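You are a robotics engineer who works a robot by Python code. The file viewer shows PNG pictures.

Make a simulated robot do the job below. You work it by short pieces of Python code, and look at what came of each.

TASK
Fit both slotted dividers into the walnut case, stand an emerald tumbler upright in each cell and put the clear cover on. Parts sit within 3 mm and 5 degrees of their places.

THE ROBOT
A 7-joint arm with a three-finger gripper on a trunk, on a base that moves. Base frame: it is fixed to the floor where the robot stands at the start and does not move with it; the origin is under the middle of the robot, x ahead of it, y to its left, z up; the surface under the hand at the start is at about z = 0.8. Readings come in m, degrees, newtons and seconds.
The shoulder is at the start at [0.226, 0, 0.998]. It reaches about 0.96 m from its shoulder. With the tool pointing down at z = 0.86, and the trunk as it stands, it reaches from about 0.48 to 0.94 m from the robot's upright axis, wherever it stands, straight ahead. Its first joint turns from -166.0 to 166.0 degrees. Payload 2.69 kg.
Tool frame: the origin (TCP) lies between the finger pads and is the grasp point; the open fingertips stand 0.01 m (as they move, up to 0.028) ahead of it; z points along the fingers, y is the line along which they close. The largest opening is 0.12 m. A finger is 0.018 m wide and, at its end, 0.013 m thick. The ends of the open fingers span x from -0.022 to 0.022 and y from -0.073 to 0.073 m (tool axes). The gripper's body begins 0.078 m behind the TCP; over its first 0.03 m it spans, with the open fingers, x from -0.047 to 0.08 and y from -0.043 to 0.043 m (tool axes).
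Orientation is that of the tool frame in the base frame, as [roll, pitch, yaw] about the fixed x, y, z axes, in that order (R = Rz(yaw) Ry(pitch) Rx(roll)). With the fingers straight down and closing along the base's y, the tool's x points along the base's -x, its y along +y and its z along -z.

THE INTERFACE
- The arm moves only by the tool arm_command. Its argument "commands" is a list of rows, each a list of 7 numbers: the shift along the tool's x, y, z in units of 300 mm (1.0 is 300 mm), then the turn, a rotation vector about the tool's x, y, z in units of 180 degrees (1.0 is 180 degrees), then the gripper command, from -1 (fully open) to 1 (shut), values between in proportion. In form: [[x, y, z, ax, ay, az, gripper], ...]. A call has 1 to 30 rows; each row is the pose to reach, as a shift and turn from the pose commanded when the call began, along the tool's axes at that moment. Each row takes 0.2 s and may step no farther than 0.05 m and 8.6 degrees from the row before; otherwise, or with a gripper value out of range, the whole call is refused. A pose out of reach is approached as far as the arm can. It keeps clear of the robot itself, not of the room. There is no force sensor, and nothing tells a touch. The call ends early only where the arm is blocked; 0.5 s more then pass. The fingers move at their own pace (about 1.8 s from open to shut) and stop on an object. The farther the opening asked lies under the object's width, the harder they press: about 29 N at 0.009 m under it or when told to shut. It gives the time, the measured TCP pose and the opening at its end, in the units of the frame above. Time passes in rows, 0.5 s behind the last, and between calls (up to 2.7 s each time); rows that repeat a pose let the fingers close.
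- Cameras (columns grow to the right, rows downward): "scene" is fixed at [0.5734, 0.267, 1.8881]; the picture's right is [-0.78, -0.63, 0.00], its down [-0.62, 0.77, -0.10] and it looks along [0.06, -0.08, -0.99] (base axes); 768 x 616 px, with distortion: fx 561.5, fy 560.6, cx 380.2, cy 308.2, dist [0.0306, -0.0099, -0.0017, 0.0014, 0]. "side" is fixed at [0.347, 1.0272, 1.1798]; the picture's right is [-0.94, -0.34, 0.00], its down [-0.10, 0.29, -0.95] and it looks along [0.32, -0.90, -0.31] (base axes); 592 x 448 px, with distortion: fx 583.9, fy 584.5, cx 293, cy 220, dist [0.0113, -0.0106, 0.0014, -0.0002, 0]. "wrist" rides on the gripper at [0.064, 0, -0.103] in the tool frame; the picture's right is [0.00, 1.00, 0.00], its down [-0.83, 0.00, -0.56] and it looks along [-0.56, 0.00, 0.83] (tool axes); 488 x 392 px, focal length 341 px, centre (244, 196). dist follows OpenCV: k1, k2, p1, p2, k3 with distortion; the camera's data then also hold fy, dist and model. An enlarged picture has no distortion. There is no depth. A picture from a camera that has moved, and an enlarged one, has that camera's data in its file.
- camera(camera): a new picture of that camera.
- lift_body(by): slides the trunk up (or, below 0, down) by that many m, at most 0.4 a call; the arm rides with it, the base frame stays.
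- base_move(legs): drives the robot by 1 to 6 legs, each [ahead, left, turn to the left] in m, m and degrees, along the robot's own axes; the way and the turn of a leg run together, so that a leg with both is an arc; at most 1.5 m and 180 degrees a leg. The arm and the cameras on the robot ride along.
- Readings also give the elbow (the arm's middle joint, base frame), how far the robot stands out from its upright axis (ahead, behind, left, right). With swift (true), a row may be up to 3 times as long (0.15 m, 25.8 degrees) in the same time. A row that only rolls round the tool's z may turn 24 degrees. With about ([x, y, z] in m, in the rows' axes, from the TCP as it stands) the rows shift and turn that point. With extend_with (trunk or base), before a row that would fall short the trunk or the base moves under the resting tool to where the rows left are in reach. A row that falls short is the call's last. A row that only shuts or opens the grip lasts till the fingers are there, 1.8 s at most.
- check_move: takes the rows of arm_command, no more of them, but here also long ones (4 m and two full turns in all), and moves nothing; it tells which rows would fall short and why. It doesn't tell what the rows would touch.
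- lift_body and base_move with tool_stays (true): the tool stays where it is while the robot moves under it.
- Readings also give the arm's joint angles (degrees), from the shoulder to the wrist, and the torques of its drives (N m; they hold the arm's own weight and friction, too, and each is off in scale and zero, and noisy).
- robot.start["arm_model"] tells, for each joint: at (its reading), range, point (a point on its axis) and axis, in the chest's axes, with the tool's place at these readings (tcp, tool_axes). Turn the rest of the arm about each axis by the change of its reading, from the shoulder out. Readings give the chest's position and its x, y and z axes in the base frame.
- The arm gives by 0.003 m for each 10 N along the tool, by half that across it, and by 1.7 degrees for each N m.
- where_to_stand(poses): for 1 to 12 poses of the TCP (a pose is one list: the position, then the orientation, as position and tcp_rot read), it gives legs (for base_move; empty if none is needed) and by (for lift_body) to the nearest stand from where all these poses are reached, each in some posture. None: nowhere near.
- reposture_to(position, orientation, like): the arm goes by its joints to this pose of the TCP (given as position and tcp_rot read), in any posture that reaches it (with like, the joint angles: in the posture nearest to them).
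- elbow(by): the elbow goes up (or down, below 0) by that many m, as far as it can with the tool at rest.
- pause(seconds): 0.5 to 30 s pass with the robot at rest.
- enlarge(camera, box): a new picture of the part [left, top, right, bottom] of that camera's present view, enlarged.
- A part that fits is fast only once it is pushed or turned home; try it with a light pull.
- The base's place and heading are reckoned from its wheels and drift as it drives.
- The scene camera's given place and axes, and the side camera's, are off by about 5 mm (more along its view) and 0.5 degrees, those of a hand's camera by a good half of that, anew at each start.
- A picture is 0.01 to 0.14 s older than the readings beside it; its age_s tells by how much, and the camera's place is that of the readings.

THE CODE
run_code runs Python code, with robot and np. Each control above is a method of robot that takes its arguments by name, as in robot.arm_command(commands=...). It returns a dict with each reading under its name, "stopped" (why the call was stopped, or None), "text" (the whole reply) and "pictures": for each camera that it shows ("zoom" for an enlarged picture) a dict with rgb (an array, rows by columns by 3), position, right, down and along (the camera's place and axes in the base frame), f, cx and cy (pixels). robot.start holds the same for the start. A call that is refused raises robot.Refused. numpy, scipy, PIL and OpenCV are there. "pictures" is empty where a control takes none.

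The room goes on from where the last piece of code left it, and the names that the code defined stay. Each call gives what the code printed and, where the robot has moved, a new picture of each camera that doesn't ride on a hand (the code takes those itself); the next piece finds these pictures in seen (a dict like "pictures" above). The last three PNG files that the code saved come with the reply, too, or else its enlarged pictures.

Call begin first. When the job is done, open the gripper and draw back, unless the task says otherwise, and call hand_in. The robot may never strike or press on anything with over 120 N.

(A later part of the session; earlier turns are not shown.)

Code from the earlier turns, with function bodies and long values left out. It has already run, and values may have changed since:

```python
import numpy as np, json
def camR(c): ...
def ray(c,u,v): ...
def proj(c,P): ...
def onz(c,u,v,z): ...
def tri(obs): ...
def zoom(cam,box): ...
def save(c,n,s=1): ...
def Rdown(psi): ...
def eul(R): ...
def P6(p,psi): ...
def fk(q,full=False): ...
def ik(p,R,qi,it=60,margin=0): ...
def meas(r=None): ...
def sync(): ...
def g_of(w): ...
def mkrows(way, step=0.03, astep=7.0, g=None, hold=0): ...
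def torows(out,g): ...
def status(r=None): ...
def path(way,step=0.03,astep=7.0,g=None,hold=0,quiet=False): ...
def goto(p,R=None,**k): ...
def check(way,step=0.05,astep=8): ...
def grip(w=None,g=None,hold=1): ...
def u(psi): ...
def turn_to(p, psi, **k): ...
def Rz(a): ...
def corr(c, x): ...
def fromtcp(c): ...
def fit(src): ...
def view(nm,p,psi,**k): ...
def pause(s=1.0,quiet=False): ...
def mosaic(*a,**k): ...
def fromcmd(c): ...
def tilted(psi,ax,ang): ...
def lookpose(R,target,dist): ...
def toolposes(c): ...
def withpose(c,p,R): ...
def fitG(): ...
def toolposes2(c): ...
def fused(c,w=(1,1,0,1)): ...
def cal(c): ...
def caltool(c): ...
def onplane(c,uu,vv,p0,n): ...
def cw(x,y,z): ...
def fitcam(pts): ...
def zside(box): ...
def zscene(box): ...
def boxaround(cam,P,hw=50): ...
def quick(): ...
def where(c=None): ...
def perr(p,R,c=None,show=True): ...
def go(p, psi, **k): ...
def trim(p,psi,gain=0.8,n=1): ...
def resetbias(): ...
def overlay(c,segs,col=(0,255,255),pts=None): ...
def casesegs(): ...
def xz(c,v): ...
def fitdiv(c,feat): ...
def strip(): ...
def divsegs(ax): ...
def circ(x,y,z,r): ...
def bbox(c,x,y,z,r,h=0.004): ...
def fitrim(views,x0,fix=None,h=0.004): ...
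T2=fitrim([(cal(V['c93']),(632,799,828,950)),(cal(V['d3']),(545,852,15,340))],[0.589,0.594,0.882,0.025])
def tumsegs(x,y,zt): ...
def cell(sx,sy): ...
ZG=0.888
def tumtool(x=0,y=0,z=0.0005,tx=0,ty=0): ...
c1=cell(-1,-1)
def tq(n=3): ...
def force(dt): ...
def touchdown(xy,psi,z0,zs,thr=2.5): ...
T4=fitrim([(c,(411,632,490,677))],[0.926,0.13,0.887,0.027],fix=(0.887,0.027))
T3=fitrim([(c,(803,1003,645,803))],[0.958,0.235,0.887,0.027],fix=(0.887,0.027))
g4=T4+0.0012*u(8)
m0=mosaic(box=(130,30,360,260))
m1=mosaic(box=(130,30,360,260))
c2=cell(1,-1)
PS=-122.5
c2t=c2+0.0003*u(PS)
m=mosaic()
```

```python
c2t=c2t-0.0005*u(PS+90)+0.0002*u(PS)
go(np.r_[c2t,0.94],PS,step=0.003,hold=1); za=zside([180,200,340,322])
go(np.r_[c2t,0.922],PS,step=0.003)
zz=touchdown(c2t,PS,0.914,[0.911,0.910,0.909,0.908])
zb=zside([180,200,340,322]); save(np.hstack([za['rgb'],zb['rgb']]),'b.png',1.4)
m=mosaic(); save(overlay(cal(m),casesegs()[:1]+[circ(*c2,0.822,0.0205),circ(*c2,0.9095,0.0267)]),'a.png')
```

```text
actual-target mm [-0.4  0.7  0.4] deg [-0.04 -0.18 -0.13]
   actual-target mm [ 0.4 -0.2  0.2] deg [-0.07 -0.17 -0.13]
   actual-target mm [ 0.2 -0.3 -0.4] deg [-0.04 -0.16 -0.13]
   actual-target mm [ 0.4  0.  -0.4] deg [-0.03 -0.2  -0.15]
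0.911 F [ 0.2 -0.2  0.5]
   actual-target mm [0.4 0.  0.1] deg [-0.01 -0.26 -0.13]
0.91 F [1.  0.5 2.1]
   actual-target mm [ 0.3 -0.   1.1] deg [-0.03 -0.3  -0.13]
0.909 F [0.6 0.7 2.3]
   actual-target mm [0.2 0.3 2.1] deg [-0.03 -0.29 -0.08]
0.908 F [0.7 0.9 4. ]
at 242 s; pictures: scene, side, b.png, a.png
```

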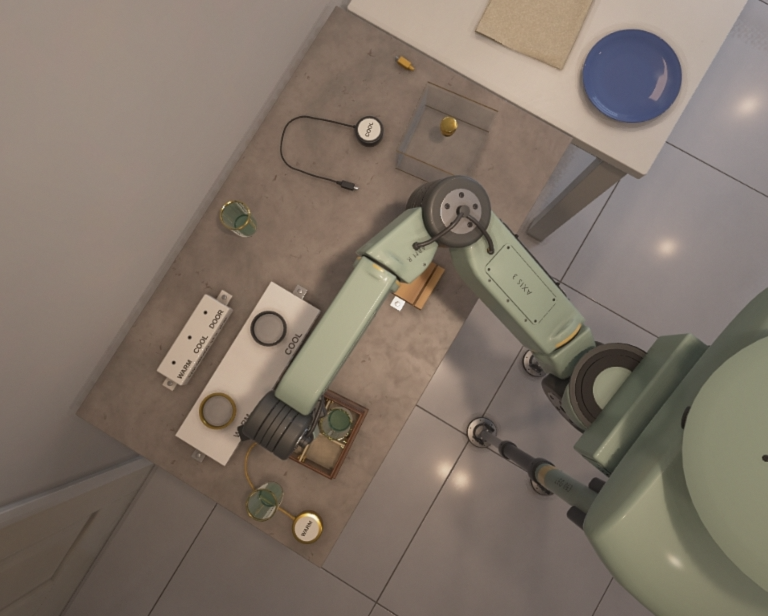

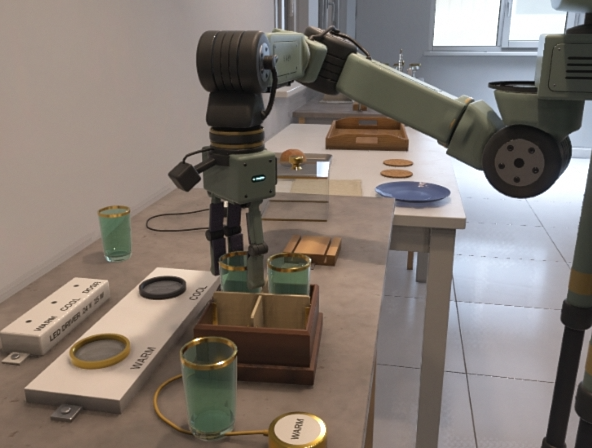

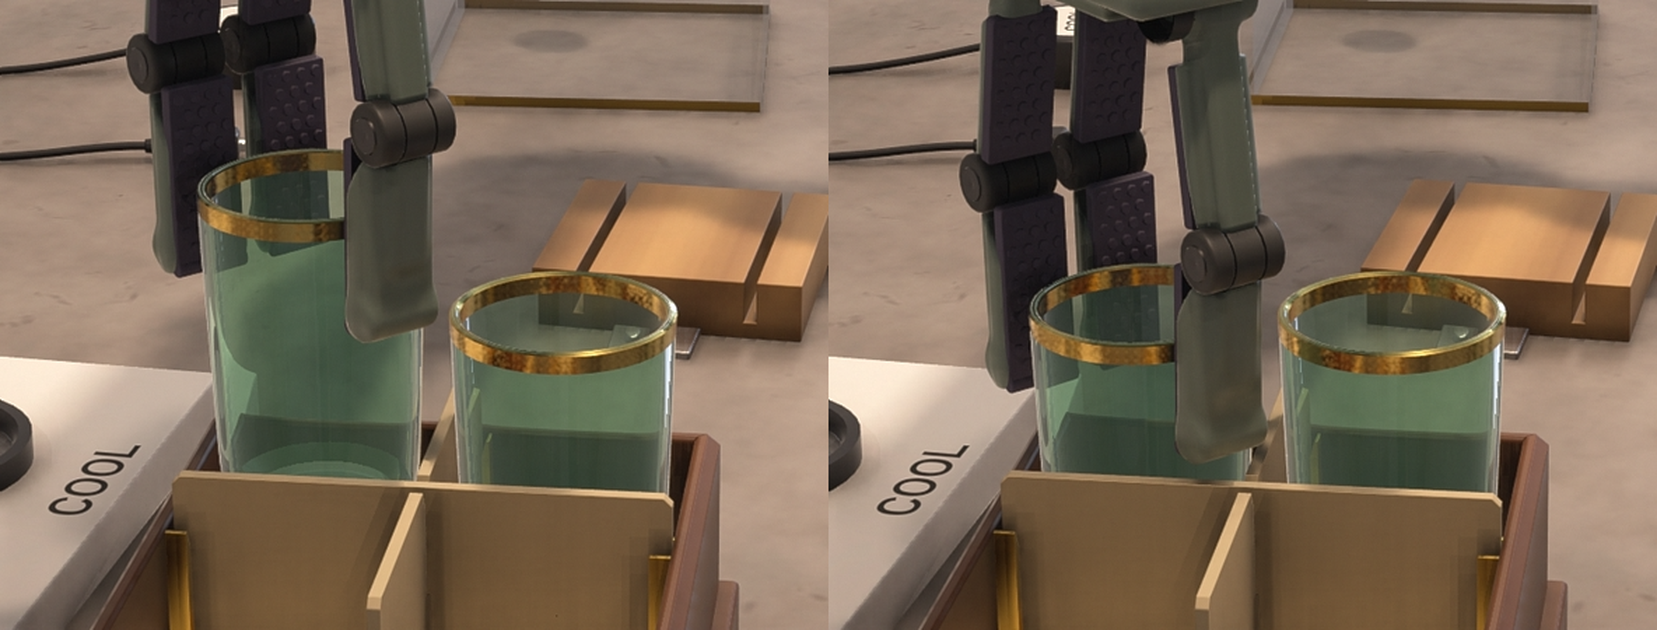

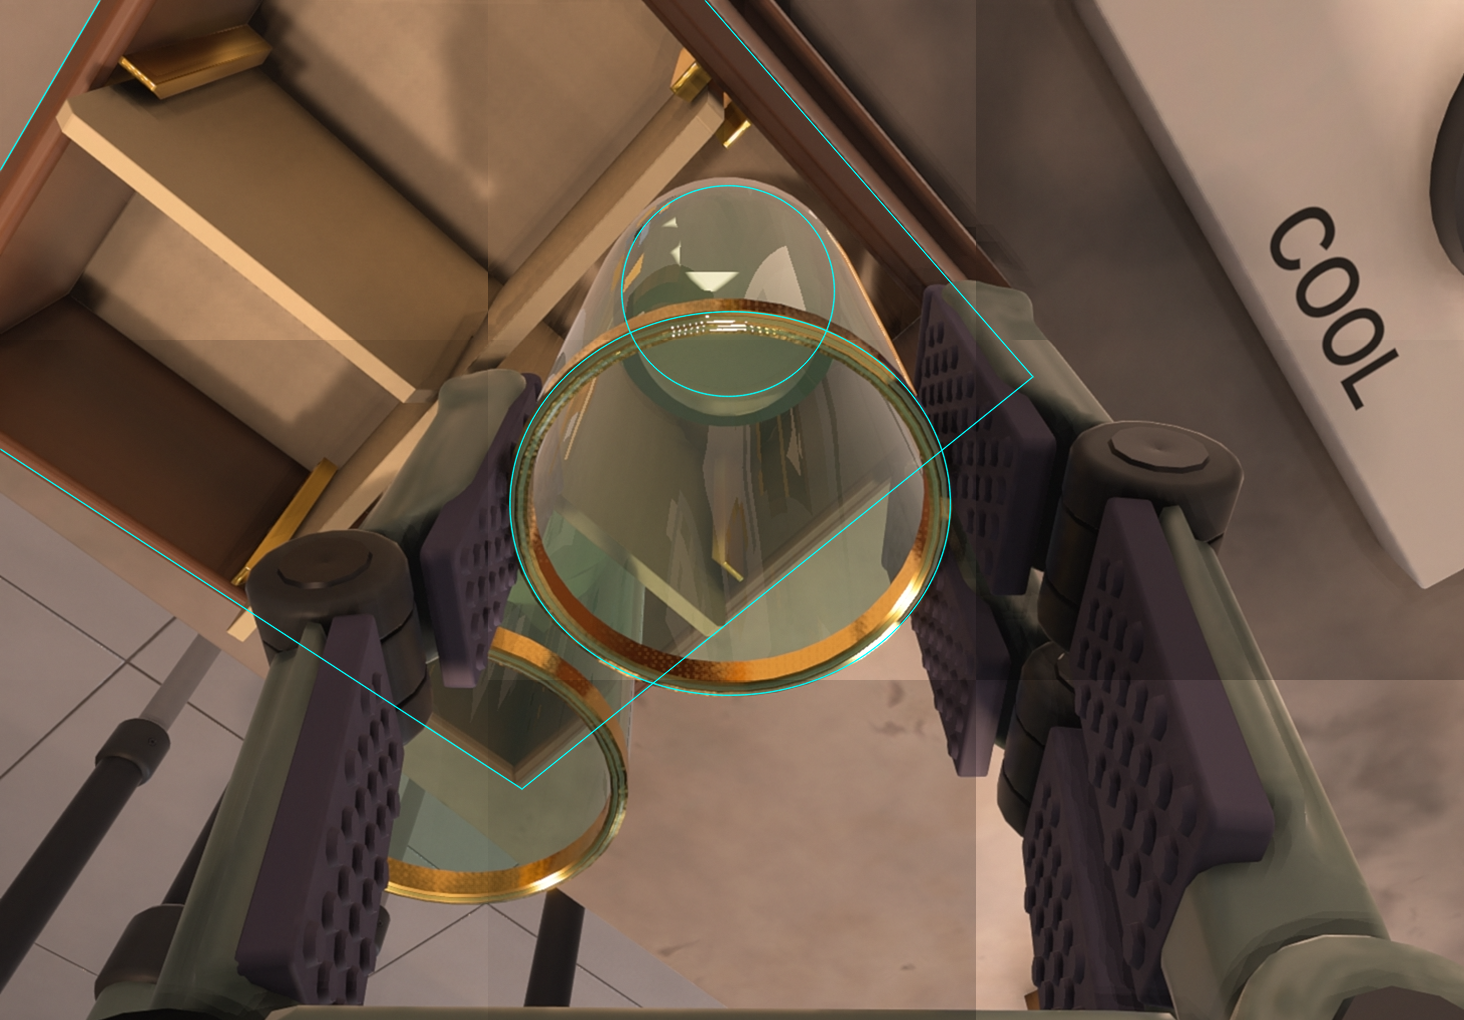

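```python
go(np.r_[c2t,0.9095],PS,step=0.001)
grip(0.064,hold=2)
go(np.r_[c2t,0.95],PS,step=0.004,hold=0)
go(np.r_[c2t,0.99],PS,step=0.015)
m=mosaic(); save(overlay(cal(m),casesegs()[:1]+[circ(*c2,0.822,0.0205),circ(*c2,0.9095,0.0267),circ(*c1,0.9095,0.0267)]),'b.png')
PS=8
turn_to((0.88,0.235,0.97),PS)
grip(0.078)
check([(np.r_[T3,0.945],8),(np.r_[T3,0.888],8)])
go(np.r_[T3,0.945],PS,step=0.012)
go(np.r_[T3,0.925],PS,step=0.005,hold=2)
m=mosaic(); save(overlay(cal(m),tumsegs(T3[0],T3[1],0.887)),'a.png'); status()
```

```text
actual-target mm [ 0.4 -0.7  0.9] deg [ 0.06 -0.15 -0.17]
t 244.3 p [0.6341 0.4184 0.9092] rot [179.8, -0.1, 57.3] w 0.0642 err mm [ 0.4 -1.7 -1.8] deg [-0.02 -0.22 -0.29] q [12.9, 110.8, -82.6, 107.8, -68.2, 90.4, 38.8] stop None
   actual-target mm [ 0.   0.7 -0.4] deg [-0.05 -0.15 -0.19]
   actual-target mm [-0.8 -0.7  0.8] deg [-0.02 -0.13 -0.17]
t 252.5 p [0.8802 0.2343 0.9681] rot [-179.7, 0.0, -172.0] w 0.0642 err mm [ 0.2 -0.7 -1.9] deg [-0.3  -0.04 -0.  ] q [23.9, 105.0, -77.9, 71.7, -79.3, 106.1, -137.4] stop None
t 253.3 p [0.8803 0.2342 0.9681] rot [-179.7, 0.0, -172.0] w 0.0784 err mm [ 0.3 -0.8 -1.9] deg [-0.3  -0.04 -0.  ] q [23.9, 105.0, -77.9, 71.7, -79.3, 106.0, -137.4] stop None
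every row is in reach
   actual-target mm [-1.3 -1.2 -1.1] deg [-0.25 -0.03 -0.04]
   actual-target mm [-0.3 -0.6  0. ] deg [-0.28 -0.09 -0.05]
t 256.5 p [0.9564 0.2342 0.9254] rot [-179.7, 0.0, -172.0] w 0.0784 err mm [-0.4 -0.6 -1.1] deg [-0.3  -0.04 -0.09] q [13.1, 102.2, -83.7, 48.9, -85.1, 102.8, -151.2] stop None
at 257 s; pictures: scene, side, b.png, a.png
```

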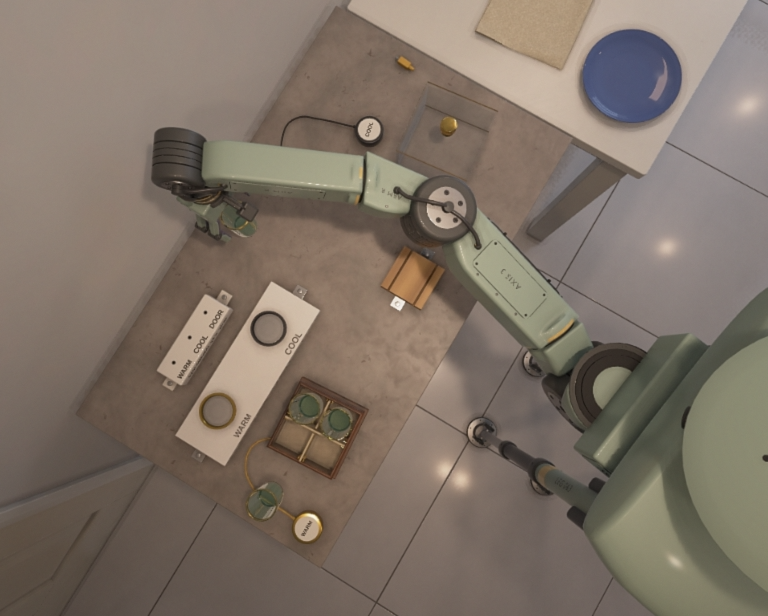

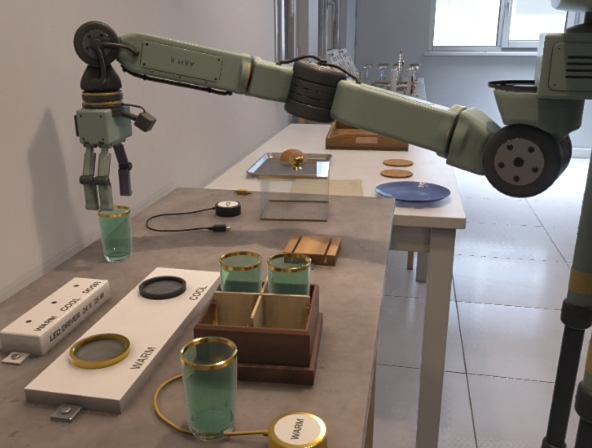

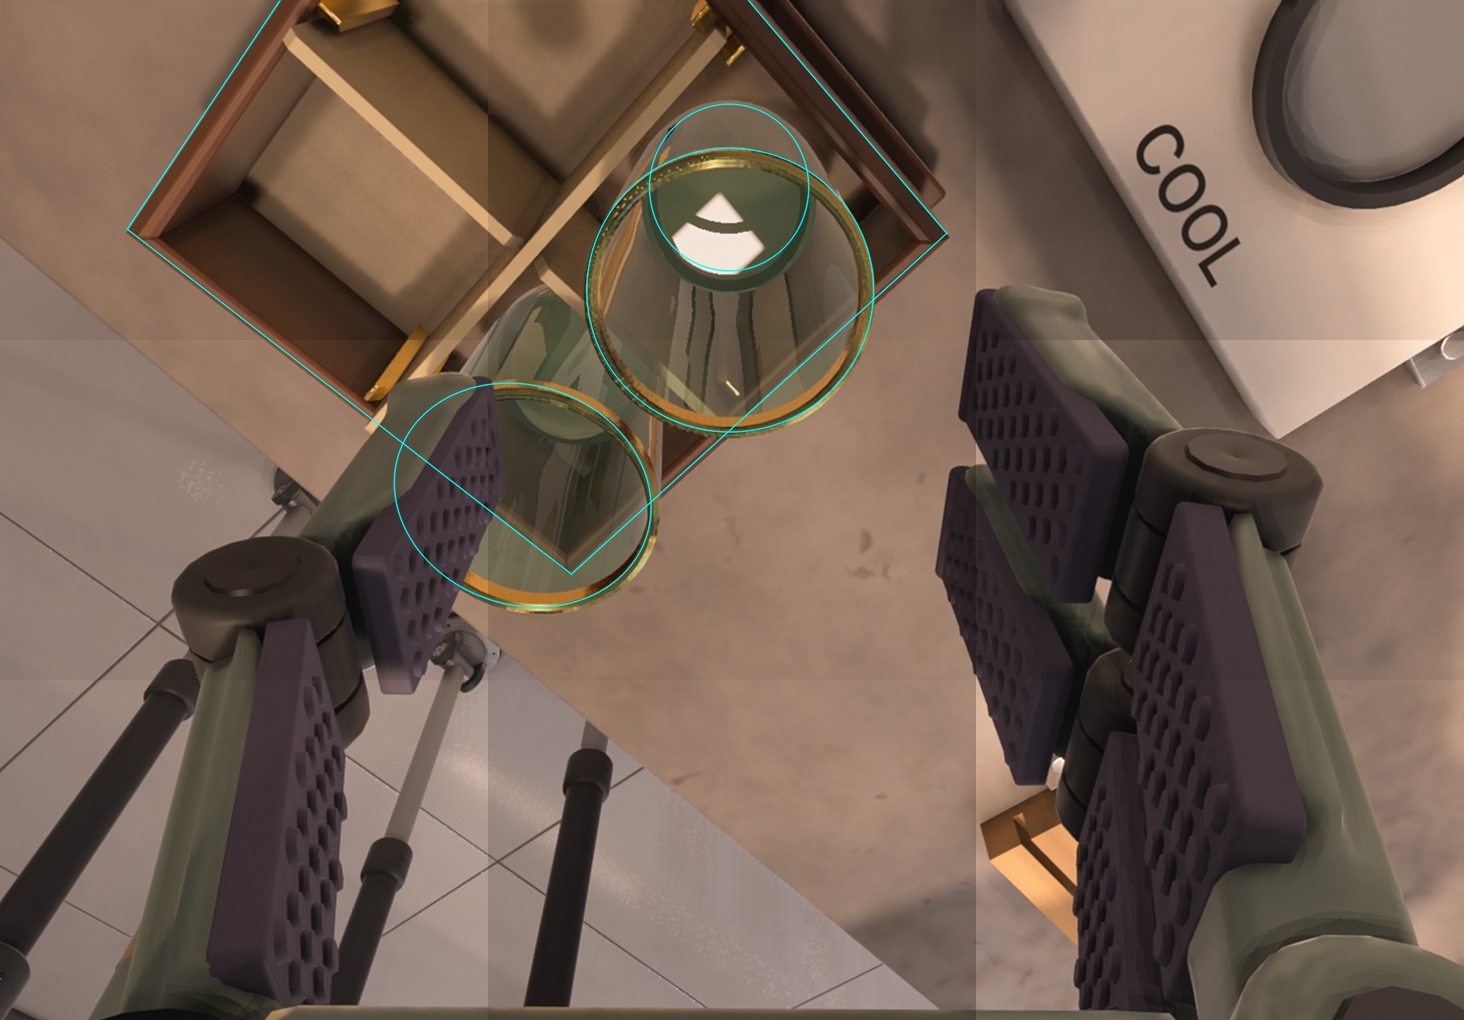

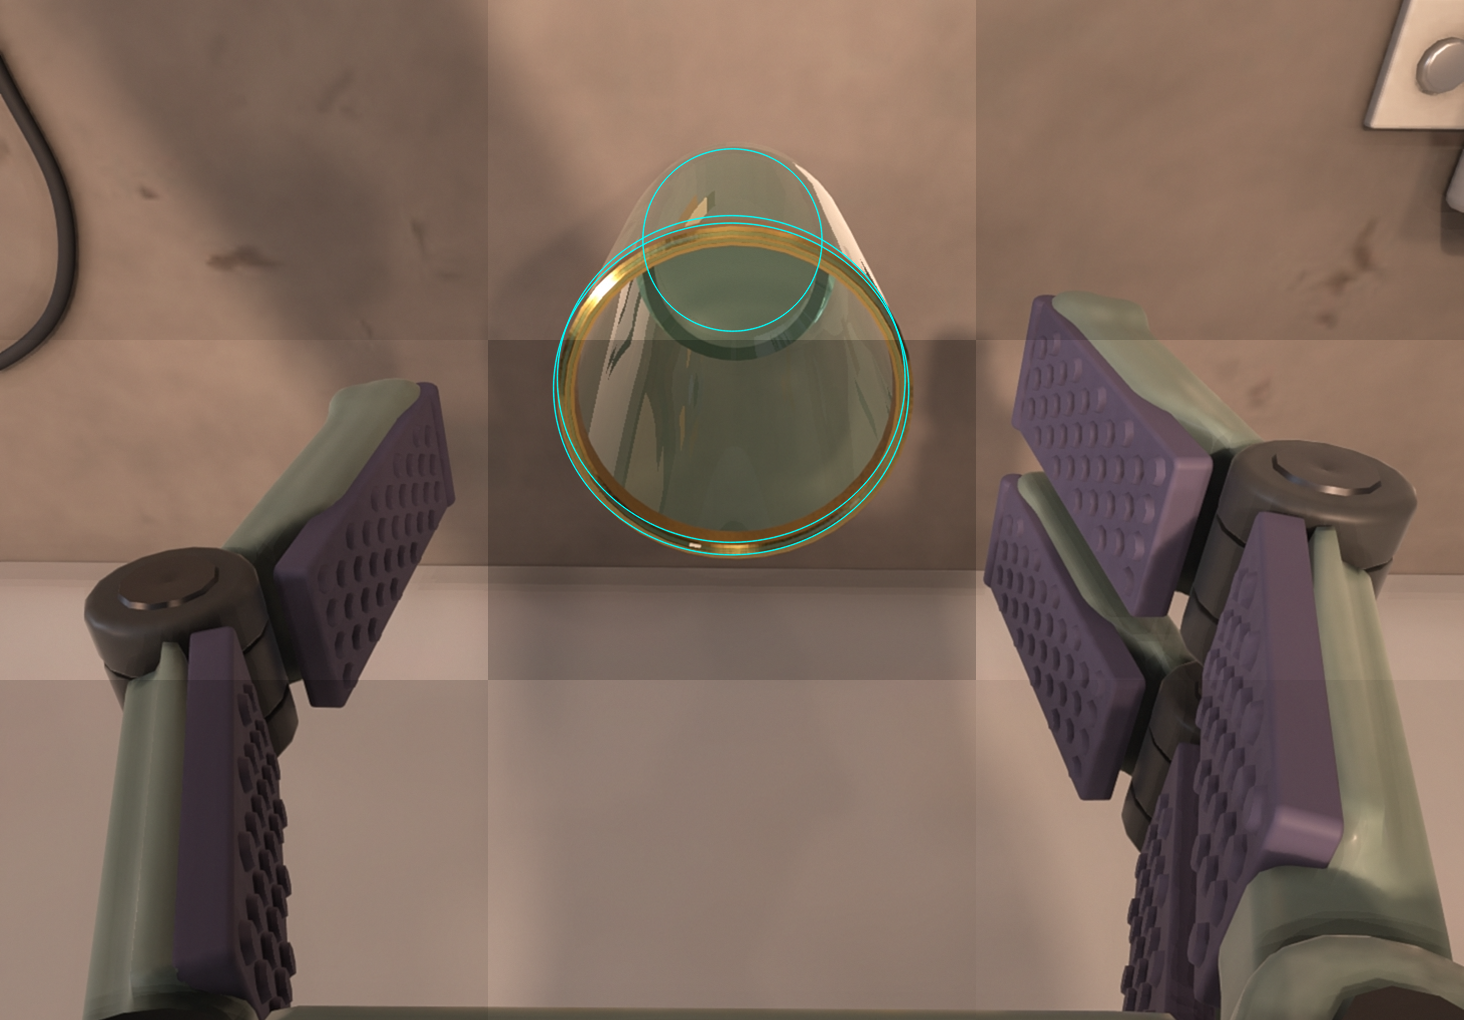

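```python
g3=T3+0.0006*u(8)+0.0011*u(98)
go(np.r_[g3,ZG],PS,step=0.005,hold=2)
grip(0.060); m0=mosaic(box=(130,30,360,260))
grip(0.047,hold=3)
go(np.r_[g3,ZG+0.012],PS,step=0.002)
go(np.r_[g3-0.01*u(8),0.945],PS,step=0.01)
m1=mosaic(box=(130,30,360,260)); status()
save(np.hstack([overlay(caltool(m0),tumtool()),overlay(caltool(m1),tumtool())]),'a.png')
```

```text
actual-target mm [-0.3 -1.2  0.4] deg [-0.27 -0.03 -0.01]
t 259.6 p [0.9573 0.2349 0.8893] rot [-179.7, 0.0, -172.0] w 0.0602 err mm [ 0.1 -1.1 -0.2] deg [-0.3  -0.04 -0.09] q [14.5, 99.3, -84.8, 52.2, -86.0, 99.9, -149.8] stop None
t 261.0 p [0.9573 0.235  0.8894] rot [-179.7, 0.0, -172.0] w 0.0521 err mm [ 0.1 -1.  -0.1] deg [-0.3  -0.04 -0.09] q [14.5, 99.3, -84.8, 52.2, -86.0, 99.9, -149.8] stop None
   actual-target mm [0.1 1.1 0.4] deg [-0.31 -0.06  0.02]
   actual-target mm [-0.1 -0.3  0.2] deg [-0.31 -0.03 -0.02]
t 264.1 p [0.9477 0.2348 0.9458] rot [-179.7, 0.0, -172.0] w 0.0521 err mm [ 0.4  0.2 -0.7] deg [-0.3  -0.04 -0.09] q [14.0, 103.8, -82.9, 50.6, -83.9, 104.3, -150.0] stop None
at 264 s; pictures: scene, side, a.png
```

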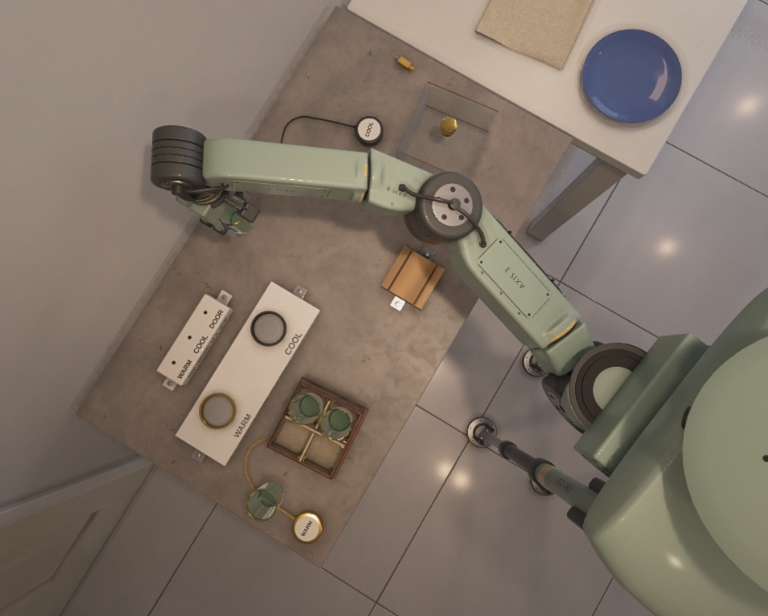

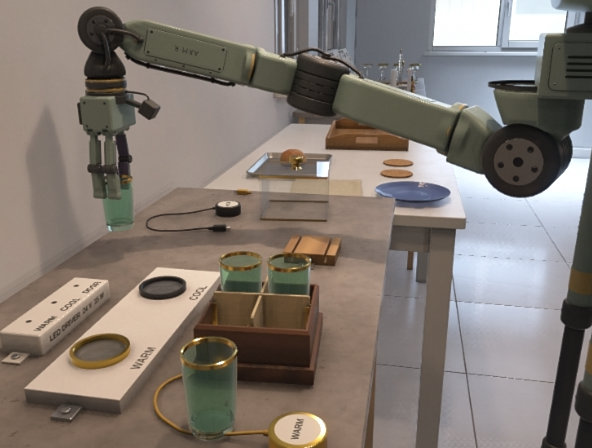

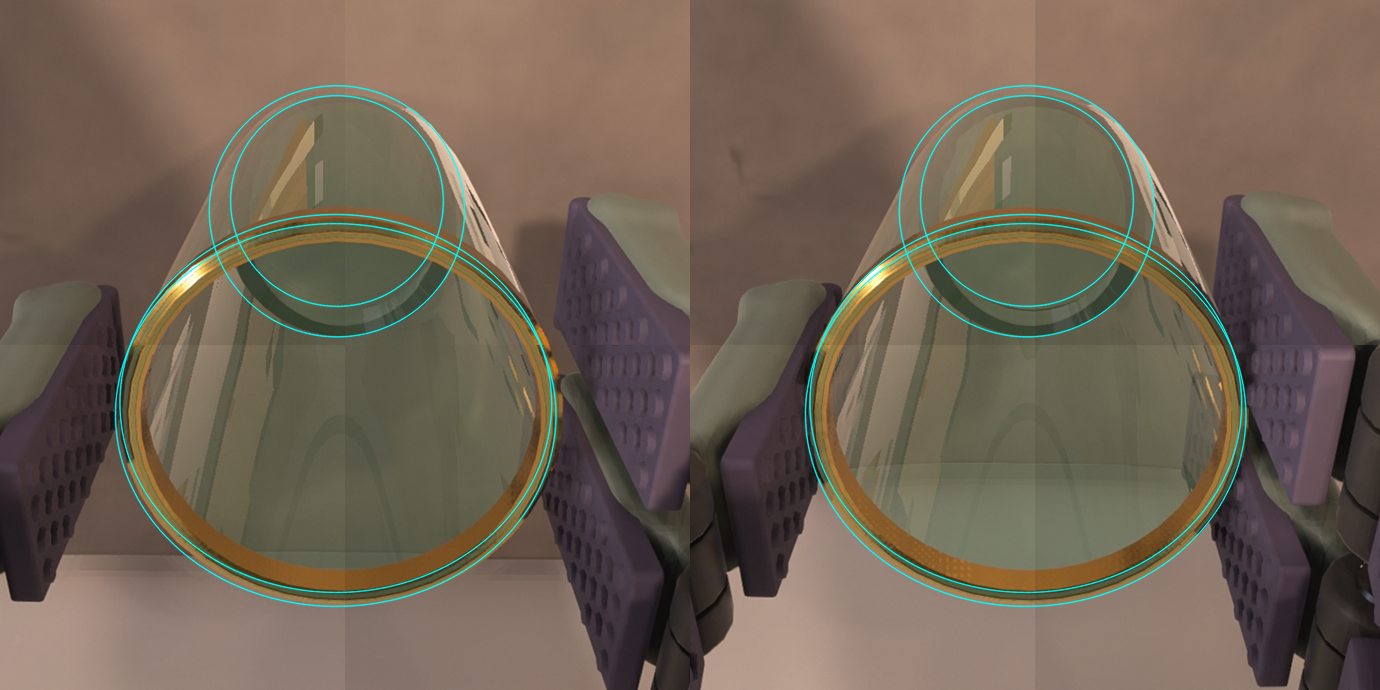

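```python
turn_to((0.86,0.26,1.02),0,step=0.015,hold=0)
c3=cell(1,1); PS=-32.5
turn_to(np.r_[c3,1.025],PS,step=0.02,astep=6)
c3t=c3+0.0004*u(PS)-0.0002*u(PS+90)
go(np.r_[c3t,1.003],PS,step=0.004,hold=3)
go(np.r_[c3t,0.975],PS,step=0.004,hold=2)
m=mosaic(); save(overlay(cal(m),casesegs()[:1]+[circ(*c3,fused(m)[0][2]-0.088,0.0205),circ(*c3,fused(m)[0][2]-0.0005,0.0267)]),'a.png')
save(zside([170,210,340,340]),'b.png',2)
```

```text
t 266.2 p [0.8607 0.2616 1.0196] rot [180.0, 0.0, 179.8] w 0.0521 err mm [ 0.7  1.6 -0.4] deg [ 0.   0.  -0.2] q [20.8, 109.7, -76.2, 69.2, -75.7, 109.2, -126.7] stop None
t 270.1 p [0.6213 0.4798 1.0239] rot [-180.0, 0.1, 147.7] w 0.0521 err mm [ 0.1 -0.  -1.1] deg [-0.05 -0.08  0.2 ] q [0.2, 116.0, -75.8, 90.0, -63.4, 102.7, -51.7] stop None
   actual-target mm [ 0.6  0.  -0.1] deg [-0.01 -0.05  0.15]
   actual-target mm [ 1.1  0.4 -0.2] deg [-0.05 -0.04  0.17]
at 274 s; pictures: scene, side, a.png, b.png
```

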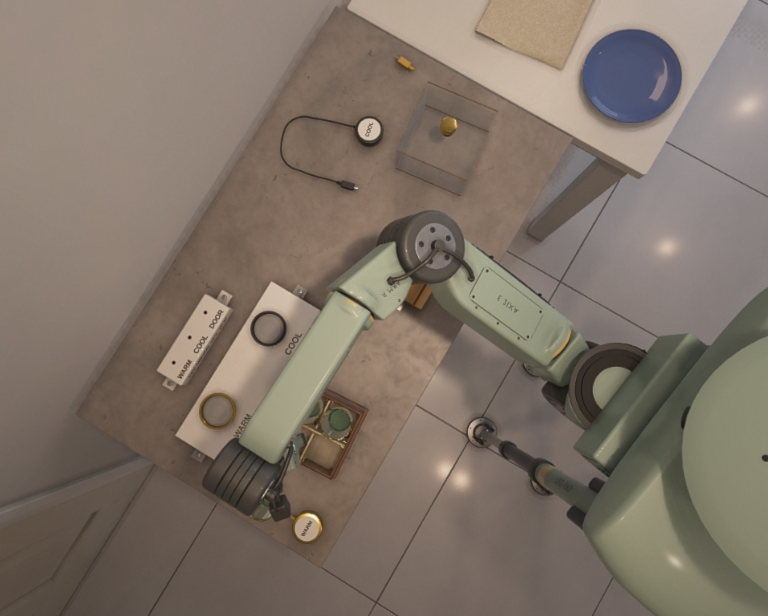

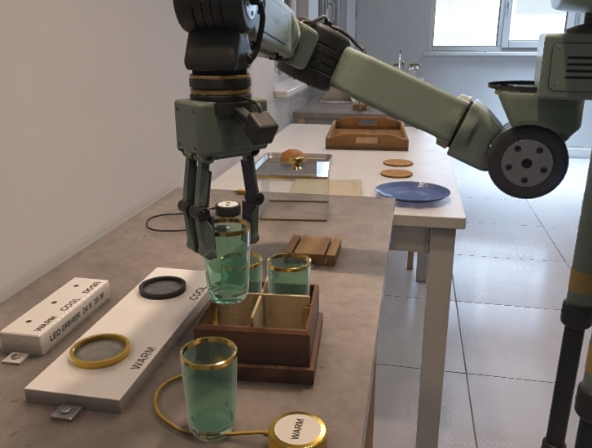

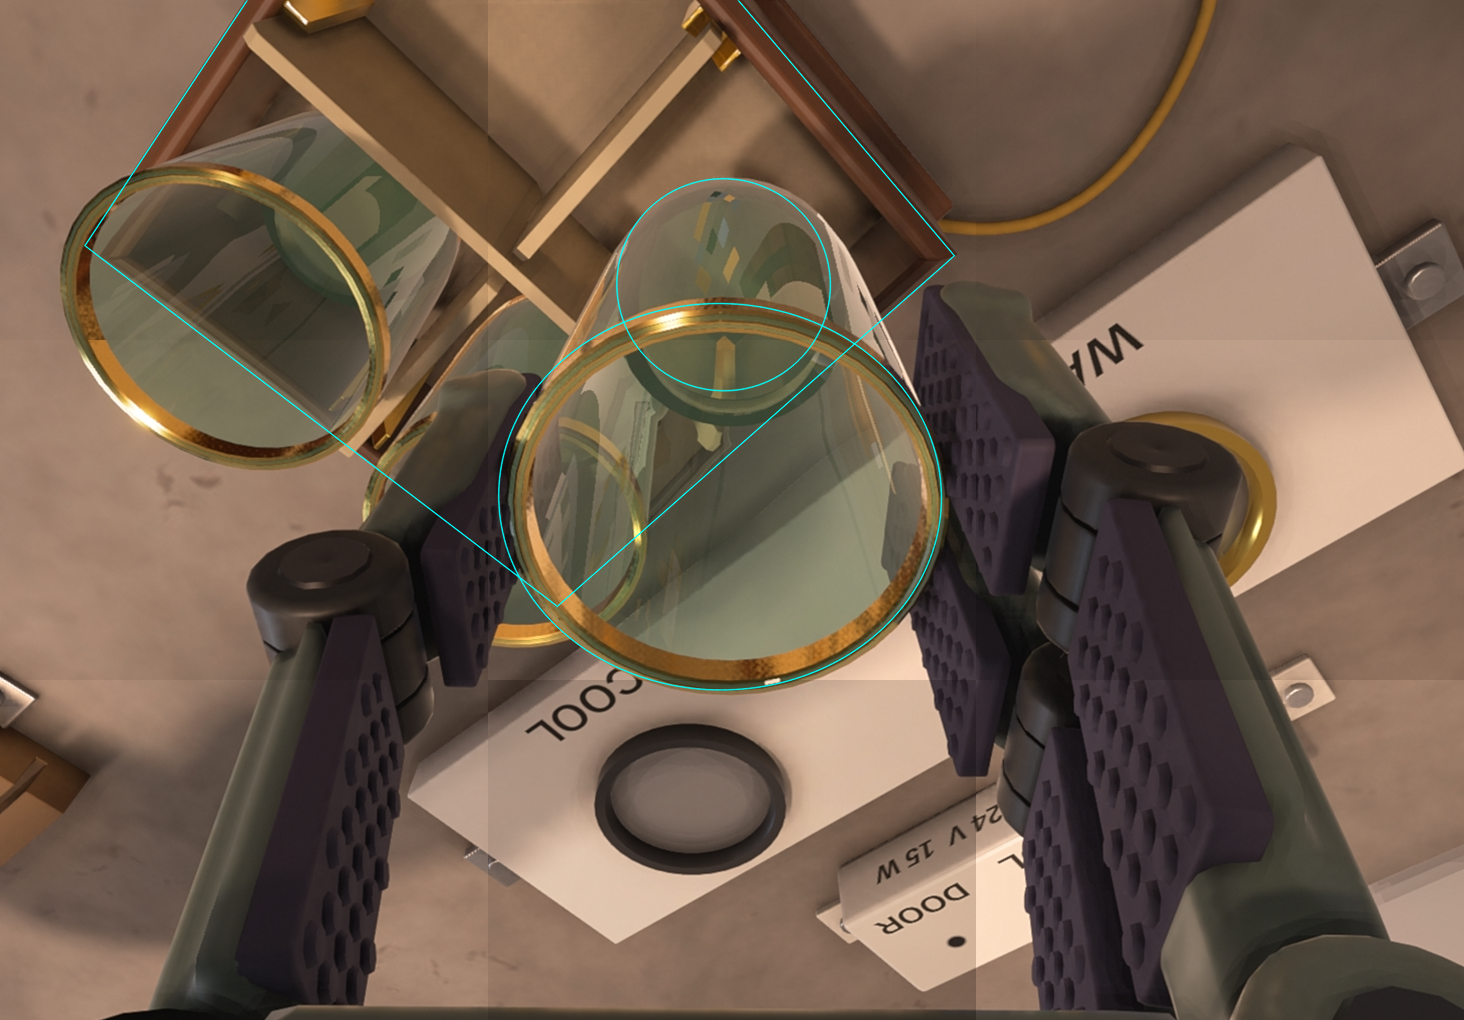

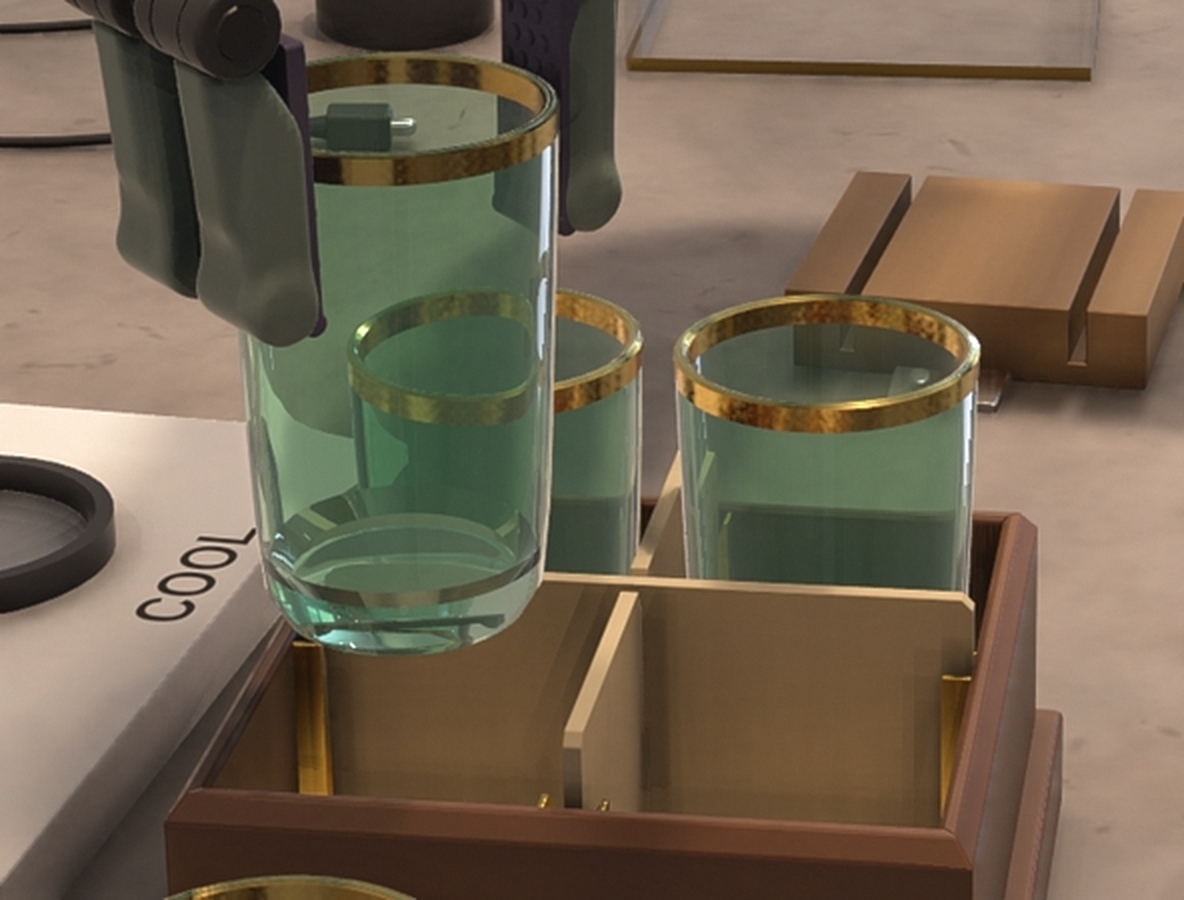

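```python
c3t=c3t-0.0008*u(PS+90)-0.0005*u(PS)
go(np.r_[c3t,0.945],PS,step=0.003,hold=1); za=zside([170,210,340,340])
go(np.r_[c3t,0.922],PS,step=0.003)
zz=touchdown(c3t,PS,0.915,[0.912,0.911,0.910,0.909,0.908],thr=2.0)
zb=zside([170,210,340,340]); save(np.hstack([za['rgb'],zb['rgb']]),'b.png',1.4)
m=mosaic(); save(overlay(cal(m),casesegs()[:1]+[circ(*c3,0.822,0.0205),circ(*c3,0.9095,0.0267)]),'a.png')
```

```text
actual-target mm [ 0.7 -0.3 -0.5] deg [ 0.03 -0.08  0.13]
   actual-target mm [ 0.3 -0.1 -0.3] deg [-0.08 -0.08  0.11]
   actual-target mm [0.6 0.1 0.2] deg [-0.03 -0.04  0.16]
   actual-target mm [0.6 0.2 0.1] deg [-0.01 -0.08  0.15]
0.912 F [-0.1 -0.7  0.1]
   actual-target mm [ 0.2 -0.3  0.6] deg [-0.05 -0.08  0.11]
0.911 F [-0.1 -0.3  0.6]
   actual-target mm [-0.3 -0.6  0. ] deg [ 0.   -0.09  0.14]
0.91 F [0.3 0.2 1. ]
   actual-target mm [-0.5 -0.4  0.9] deg [-0.04 -0.06  0.17]
0.909 F [0.4 0.  2.8]
at 287 s; pictures: scene, side, b.png, a.png
```

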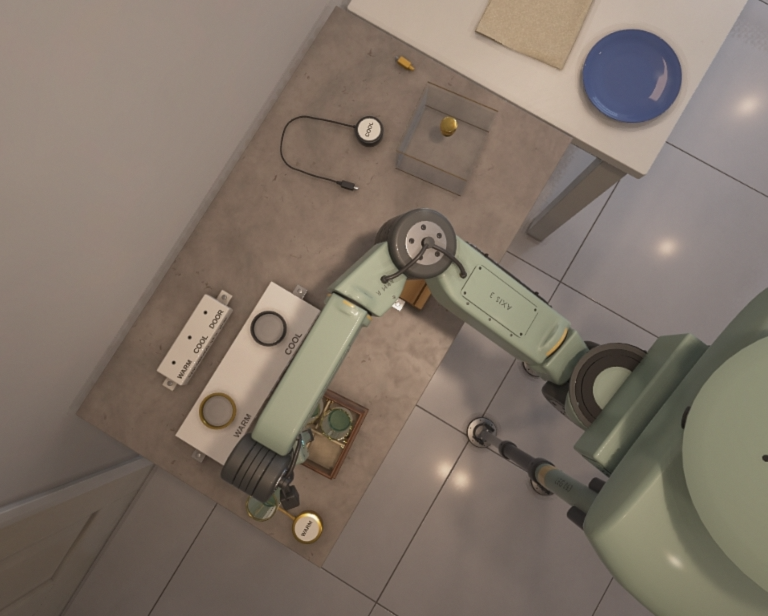

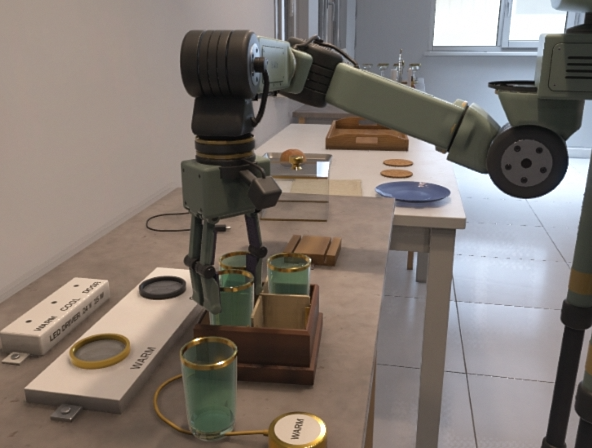

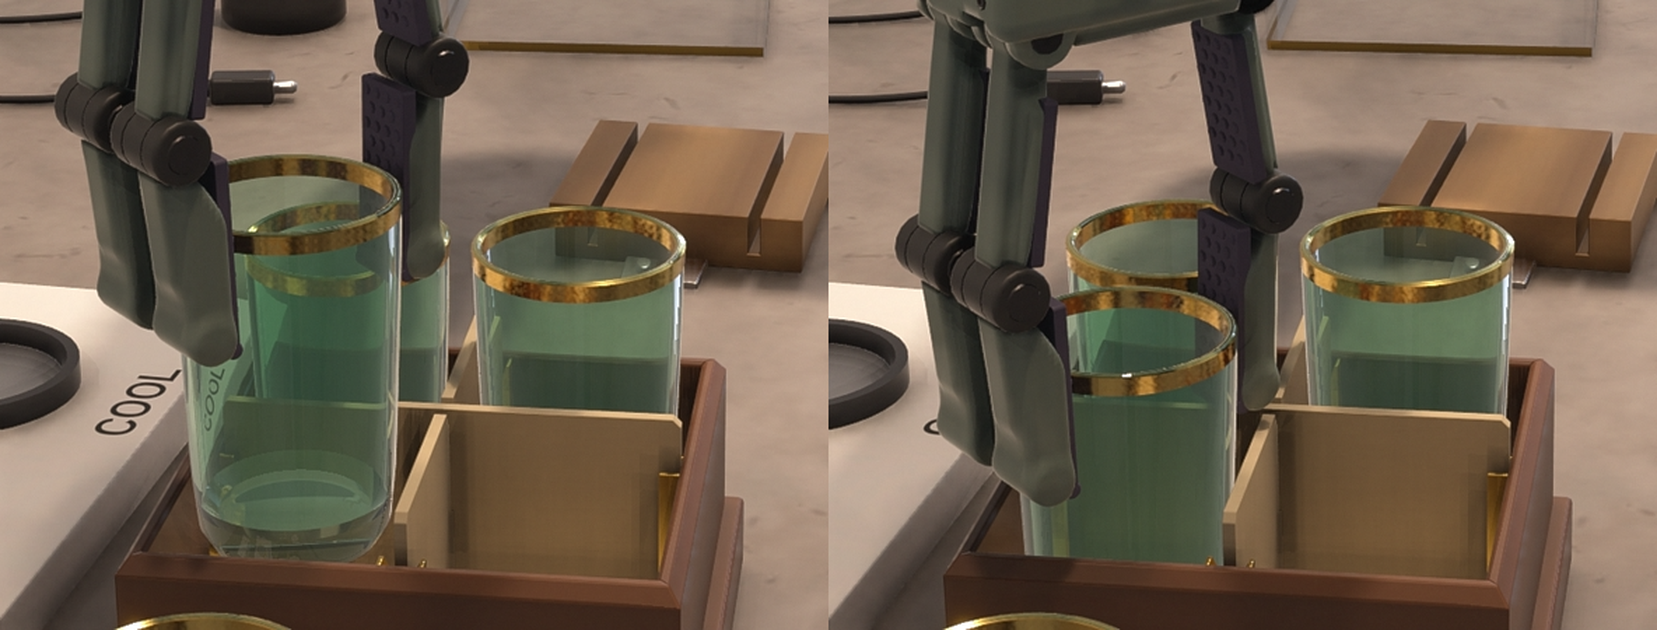

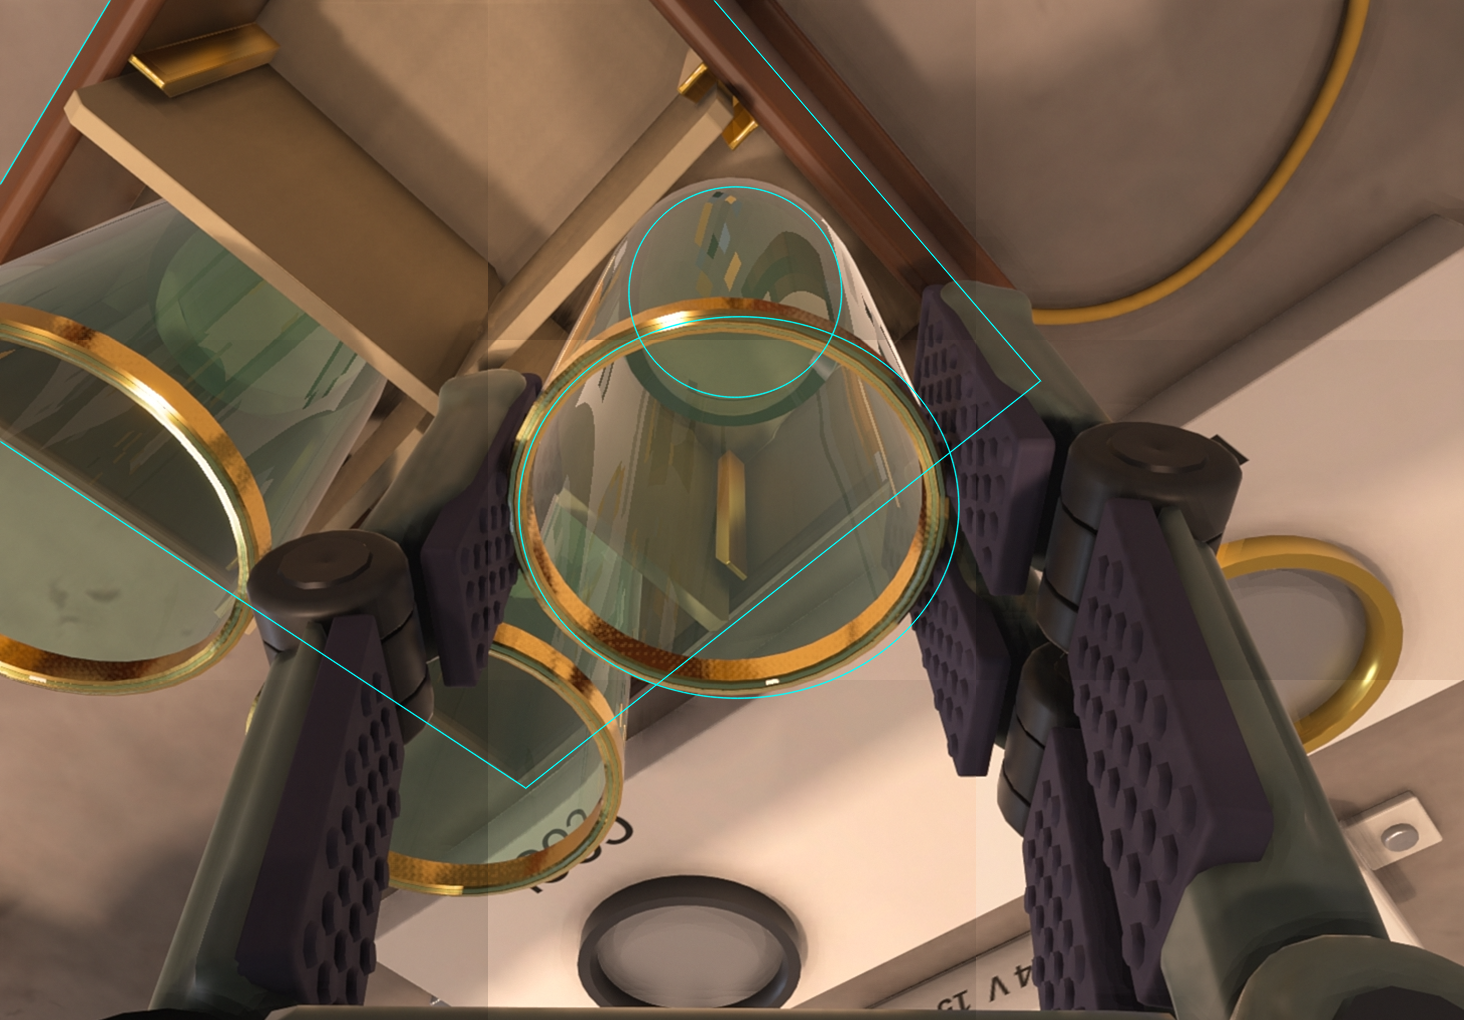

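```python
grip(0.064,hold=2)
go(np.r_[c3t,0.95],PS,step=0.004,hold=0)
go(np.r_[c3t,0.99],PS,step=0.015)
m=mosaic(); save(overlay(cal(m),casesegs()[:1]+[circ(*c,0.9095,0.0267) for c in (c1,c2,c3)]),'b.png')
PS=57.5
turn_to(np.r_[T2[:2],0.98],PS)
grip(0.078)
go(np.r_[T2[:2],0.945],PS,step=0.012)
go(np.r_[T2[:2],0.925],PS,step=0.005,hold=2)
m=mosaic(); save(overlay(cal(m),tumsegs(T2[0],T2[1],0.887)),'a.png'); status()
```

```text
t 288.3 p [0.6201 0.4795 0.909 ] rot [180.0, 0.1, 147.7] w 0.0645 err mm [-0.5  0.5 -1.5] deg [-0.05 -0.08  0.11] q [2.4, 108.1, -83.3, 100.7, -71.0, 93.1, -48.0] stop None
   actual-target mm [ 0.3  0.1 -0.6] deg [-0.01 -0.04  0.14]
   actual-target mm [-1.3 -0.4 -0.3] deg [-0.03 -0.06  0.18]
t 295.0 p [0.5896 0.5958 0.9804] rot [-179.7, -0.3, -122.5] w 0.0645 err mm [ 1.  -0.5  0.4] deg [-0.41 -0.09  0.  ] q [-20.9, 106.6, -77.5, 75.5, -76.5, 106.3, -137.6] stop None
t 295.7 p [0.5896 0.5957 0.9804] rot [-179.7, -0.3, -122.5] w 0.0785 err mm [ 1.  -0.6  0.4] deg [-0.41 -0.09  0.  ] q [-20.9, 106.6, -77.4, 75.5, -76.5, 106.3, -137.6] stop None
   actual-target mm [-0.6 -0.9 -0.7] deg [-0.44 -0.05  0.01]
   actual-target mm [-0.6  0.2 -0.1] deg [-0.42 -0.13 -0.05]
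t 298.1 p [0.5872 0.5964 0.9247] rot [-179.6, -0.3, -122.5] w 0.0785 err mm [-1.4  0.1 -1.8] deg [-0.47 -0.18 -0.08] q [-19.1, 102.5, -80.1, 80.5, -79.1, 102.0, -135.8] stop None
at 298 s; pictures: scene, side, b.png, a.png
```

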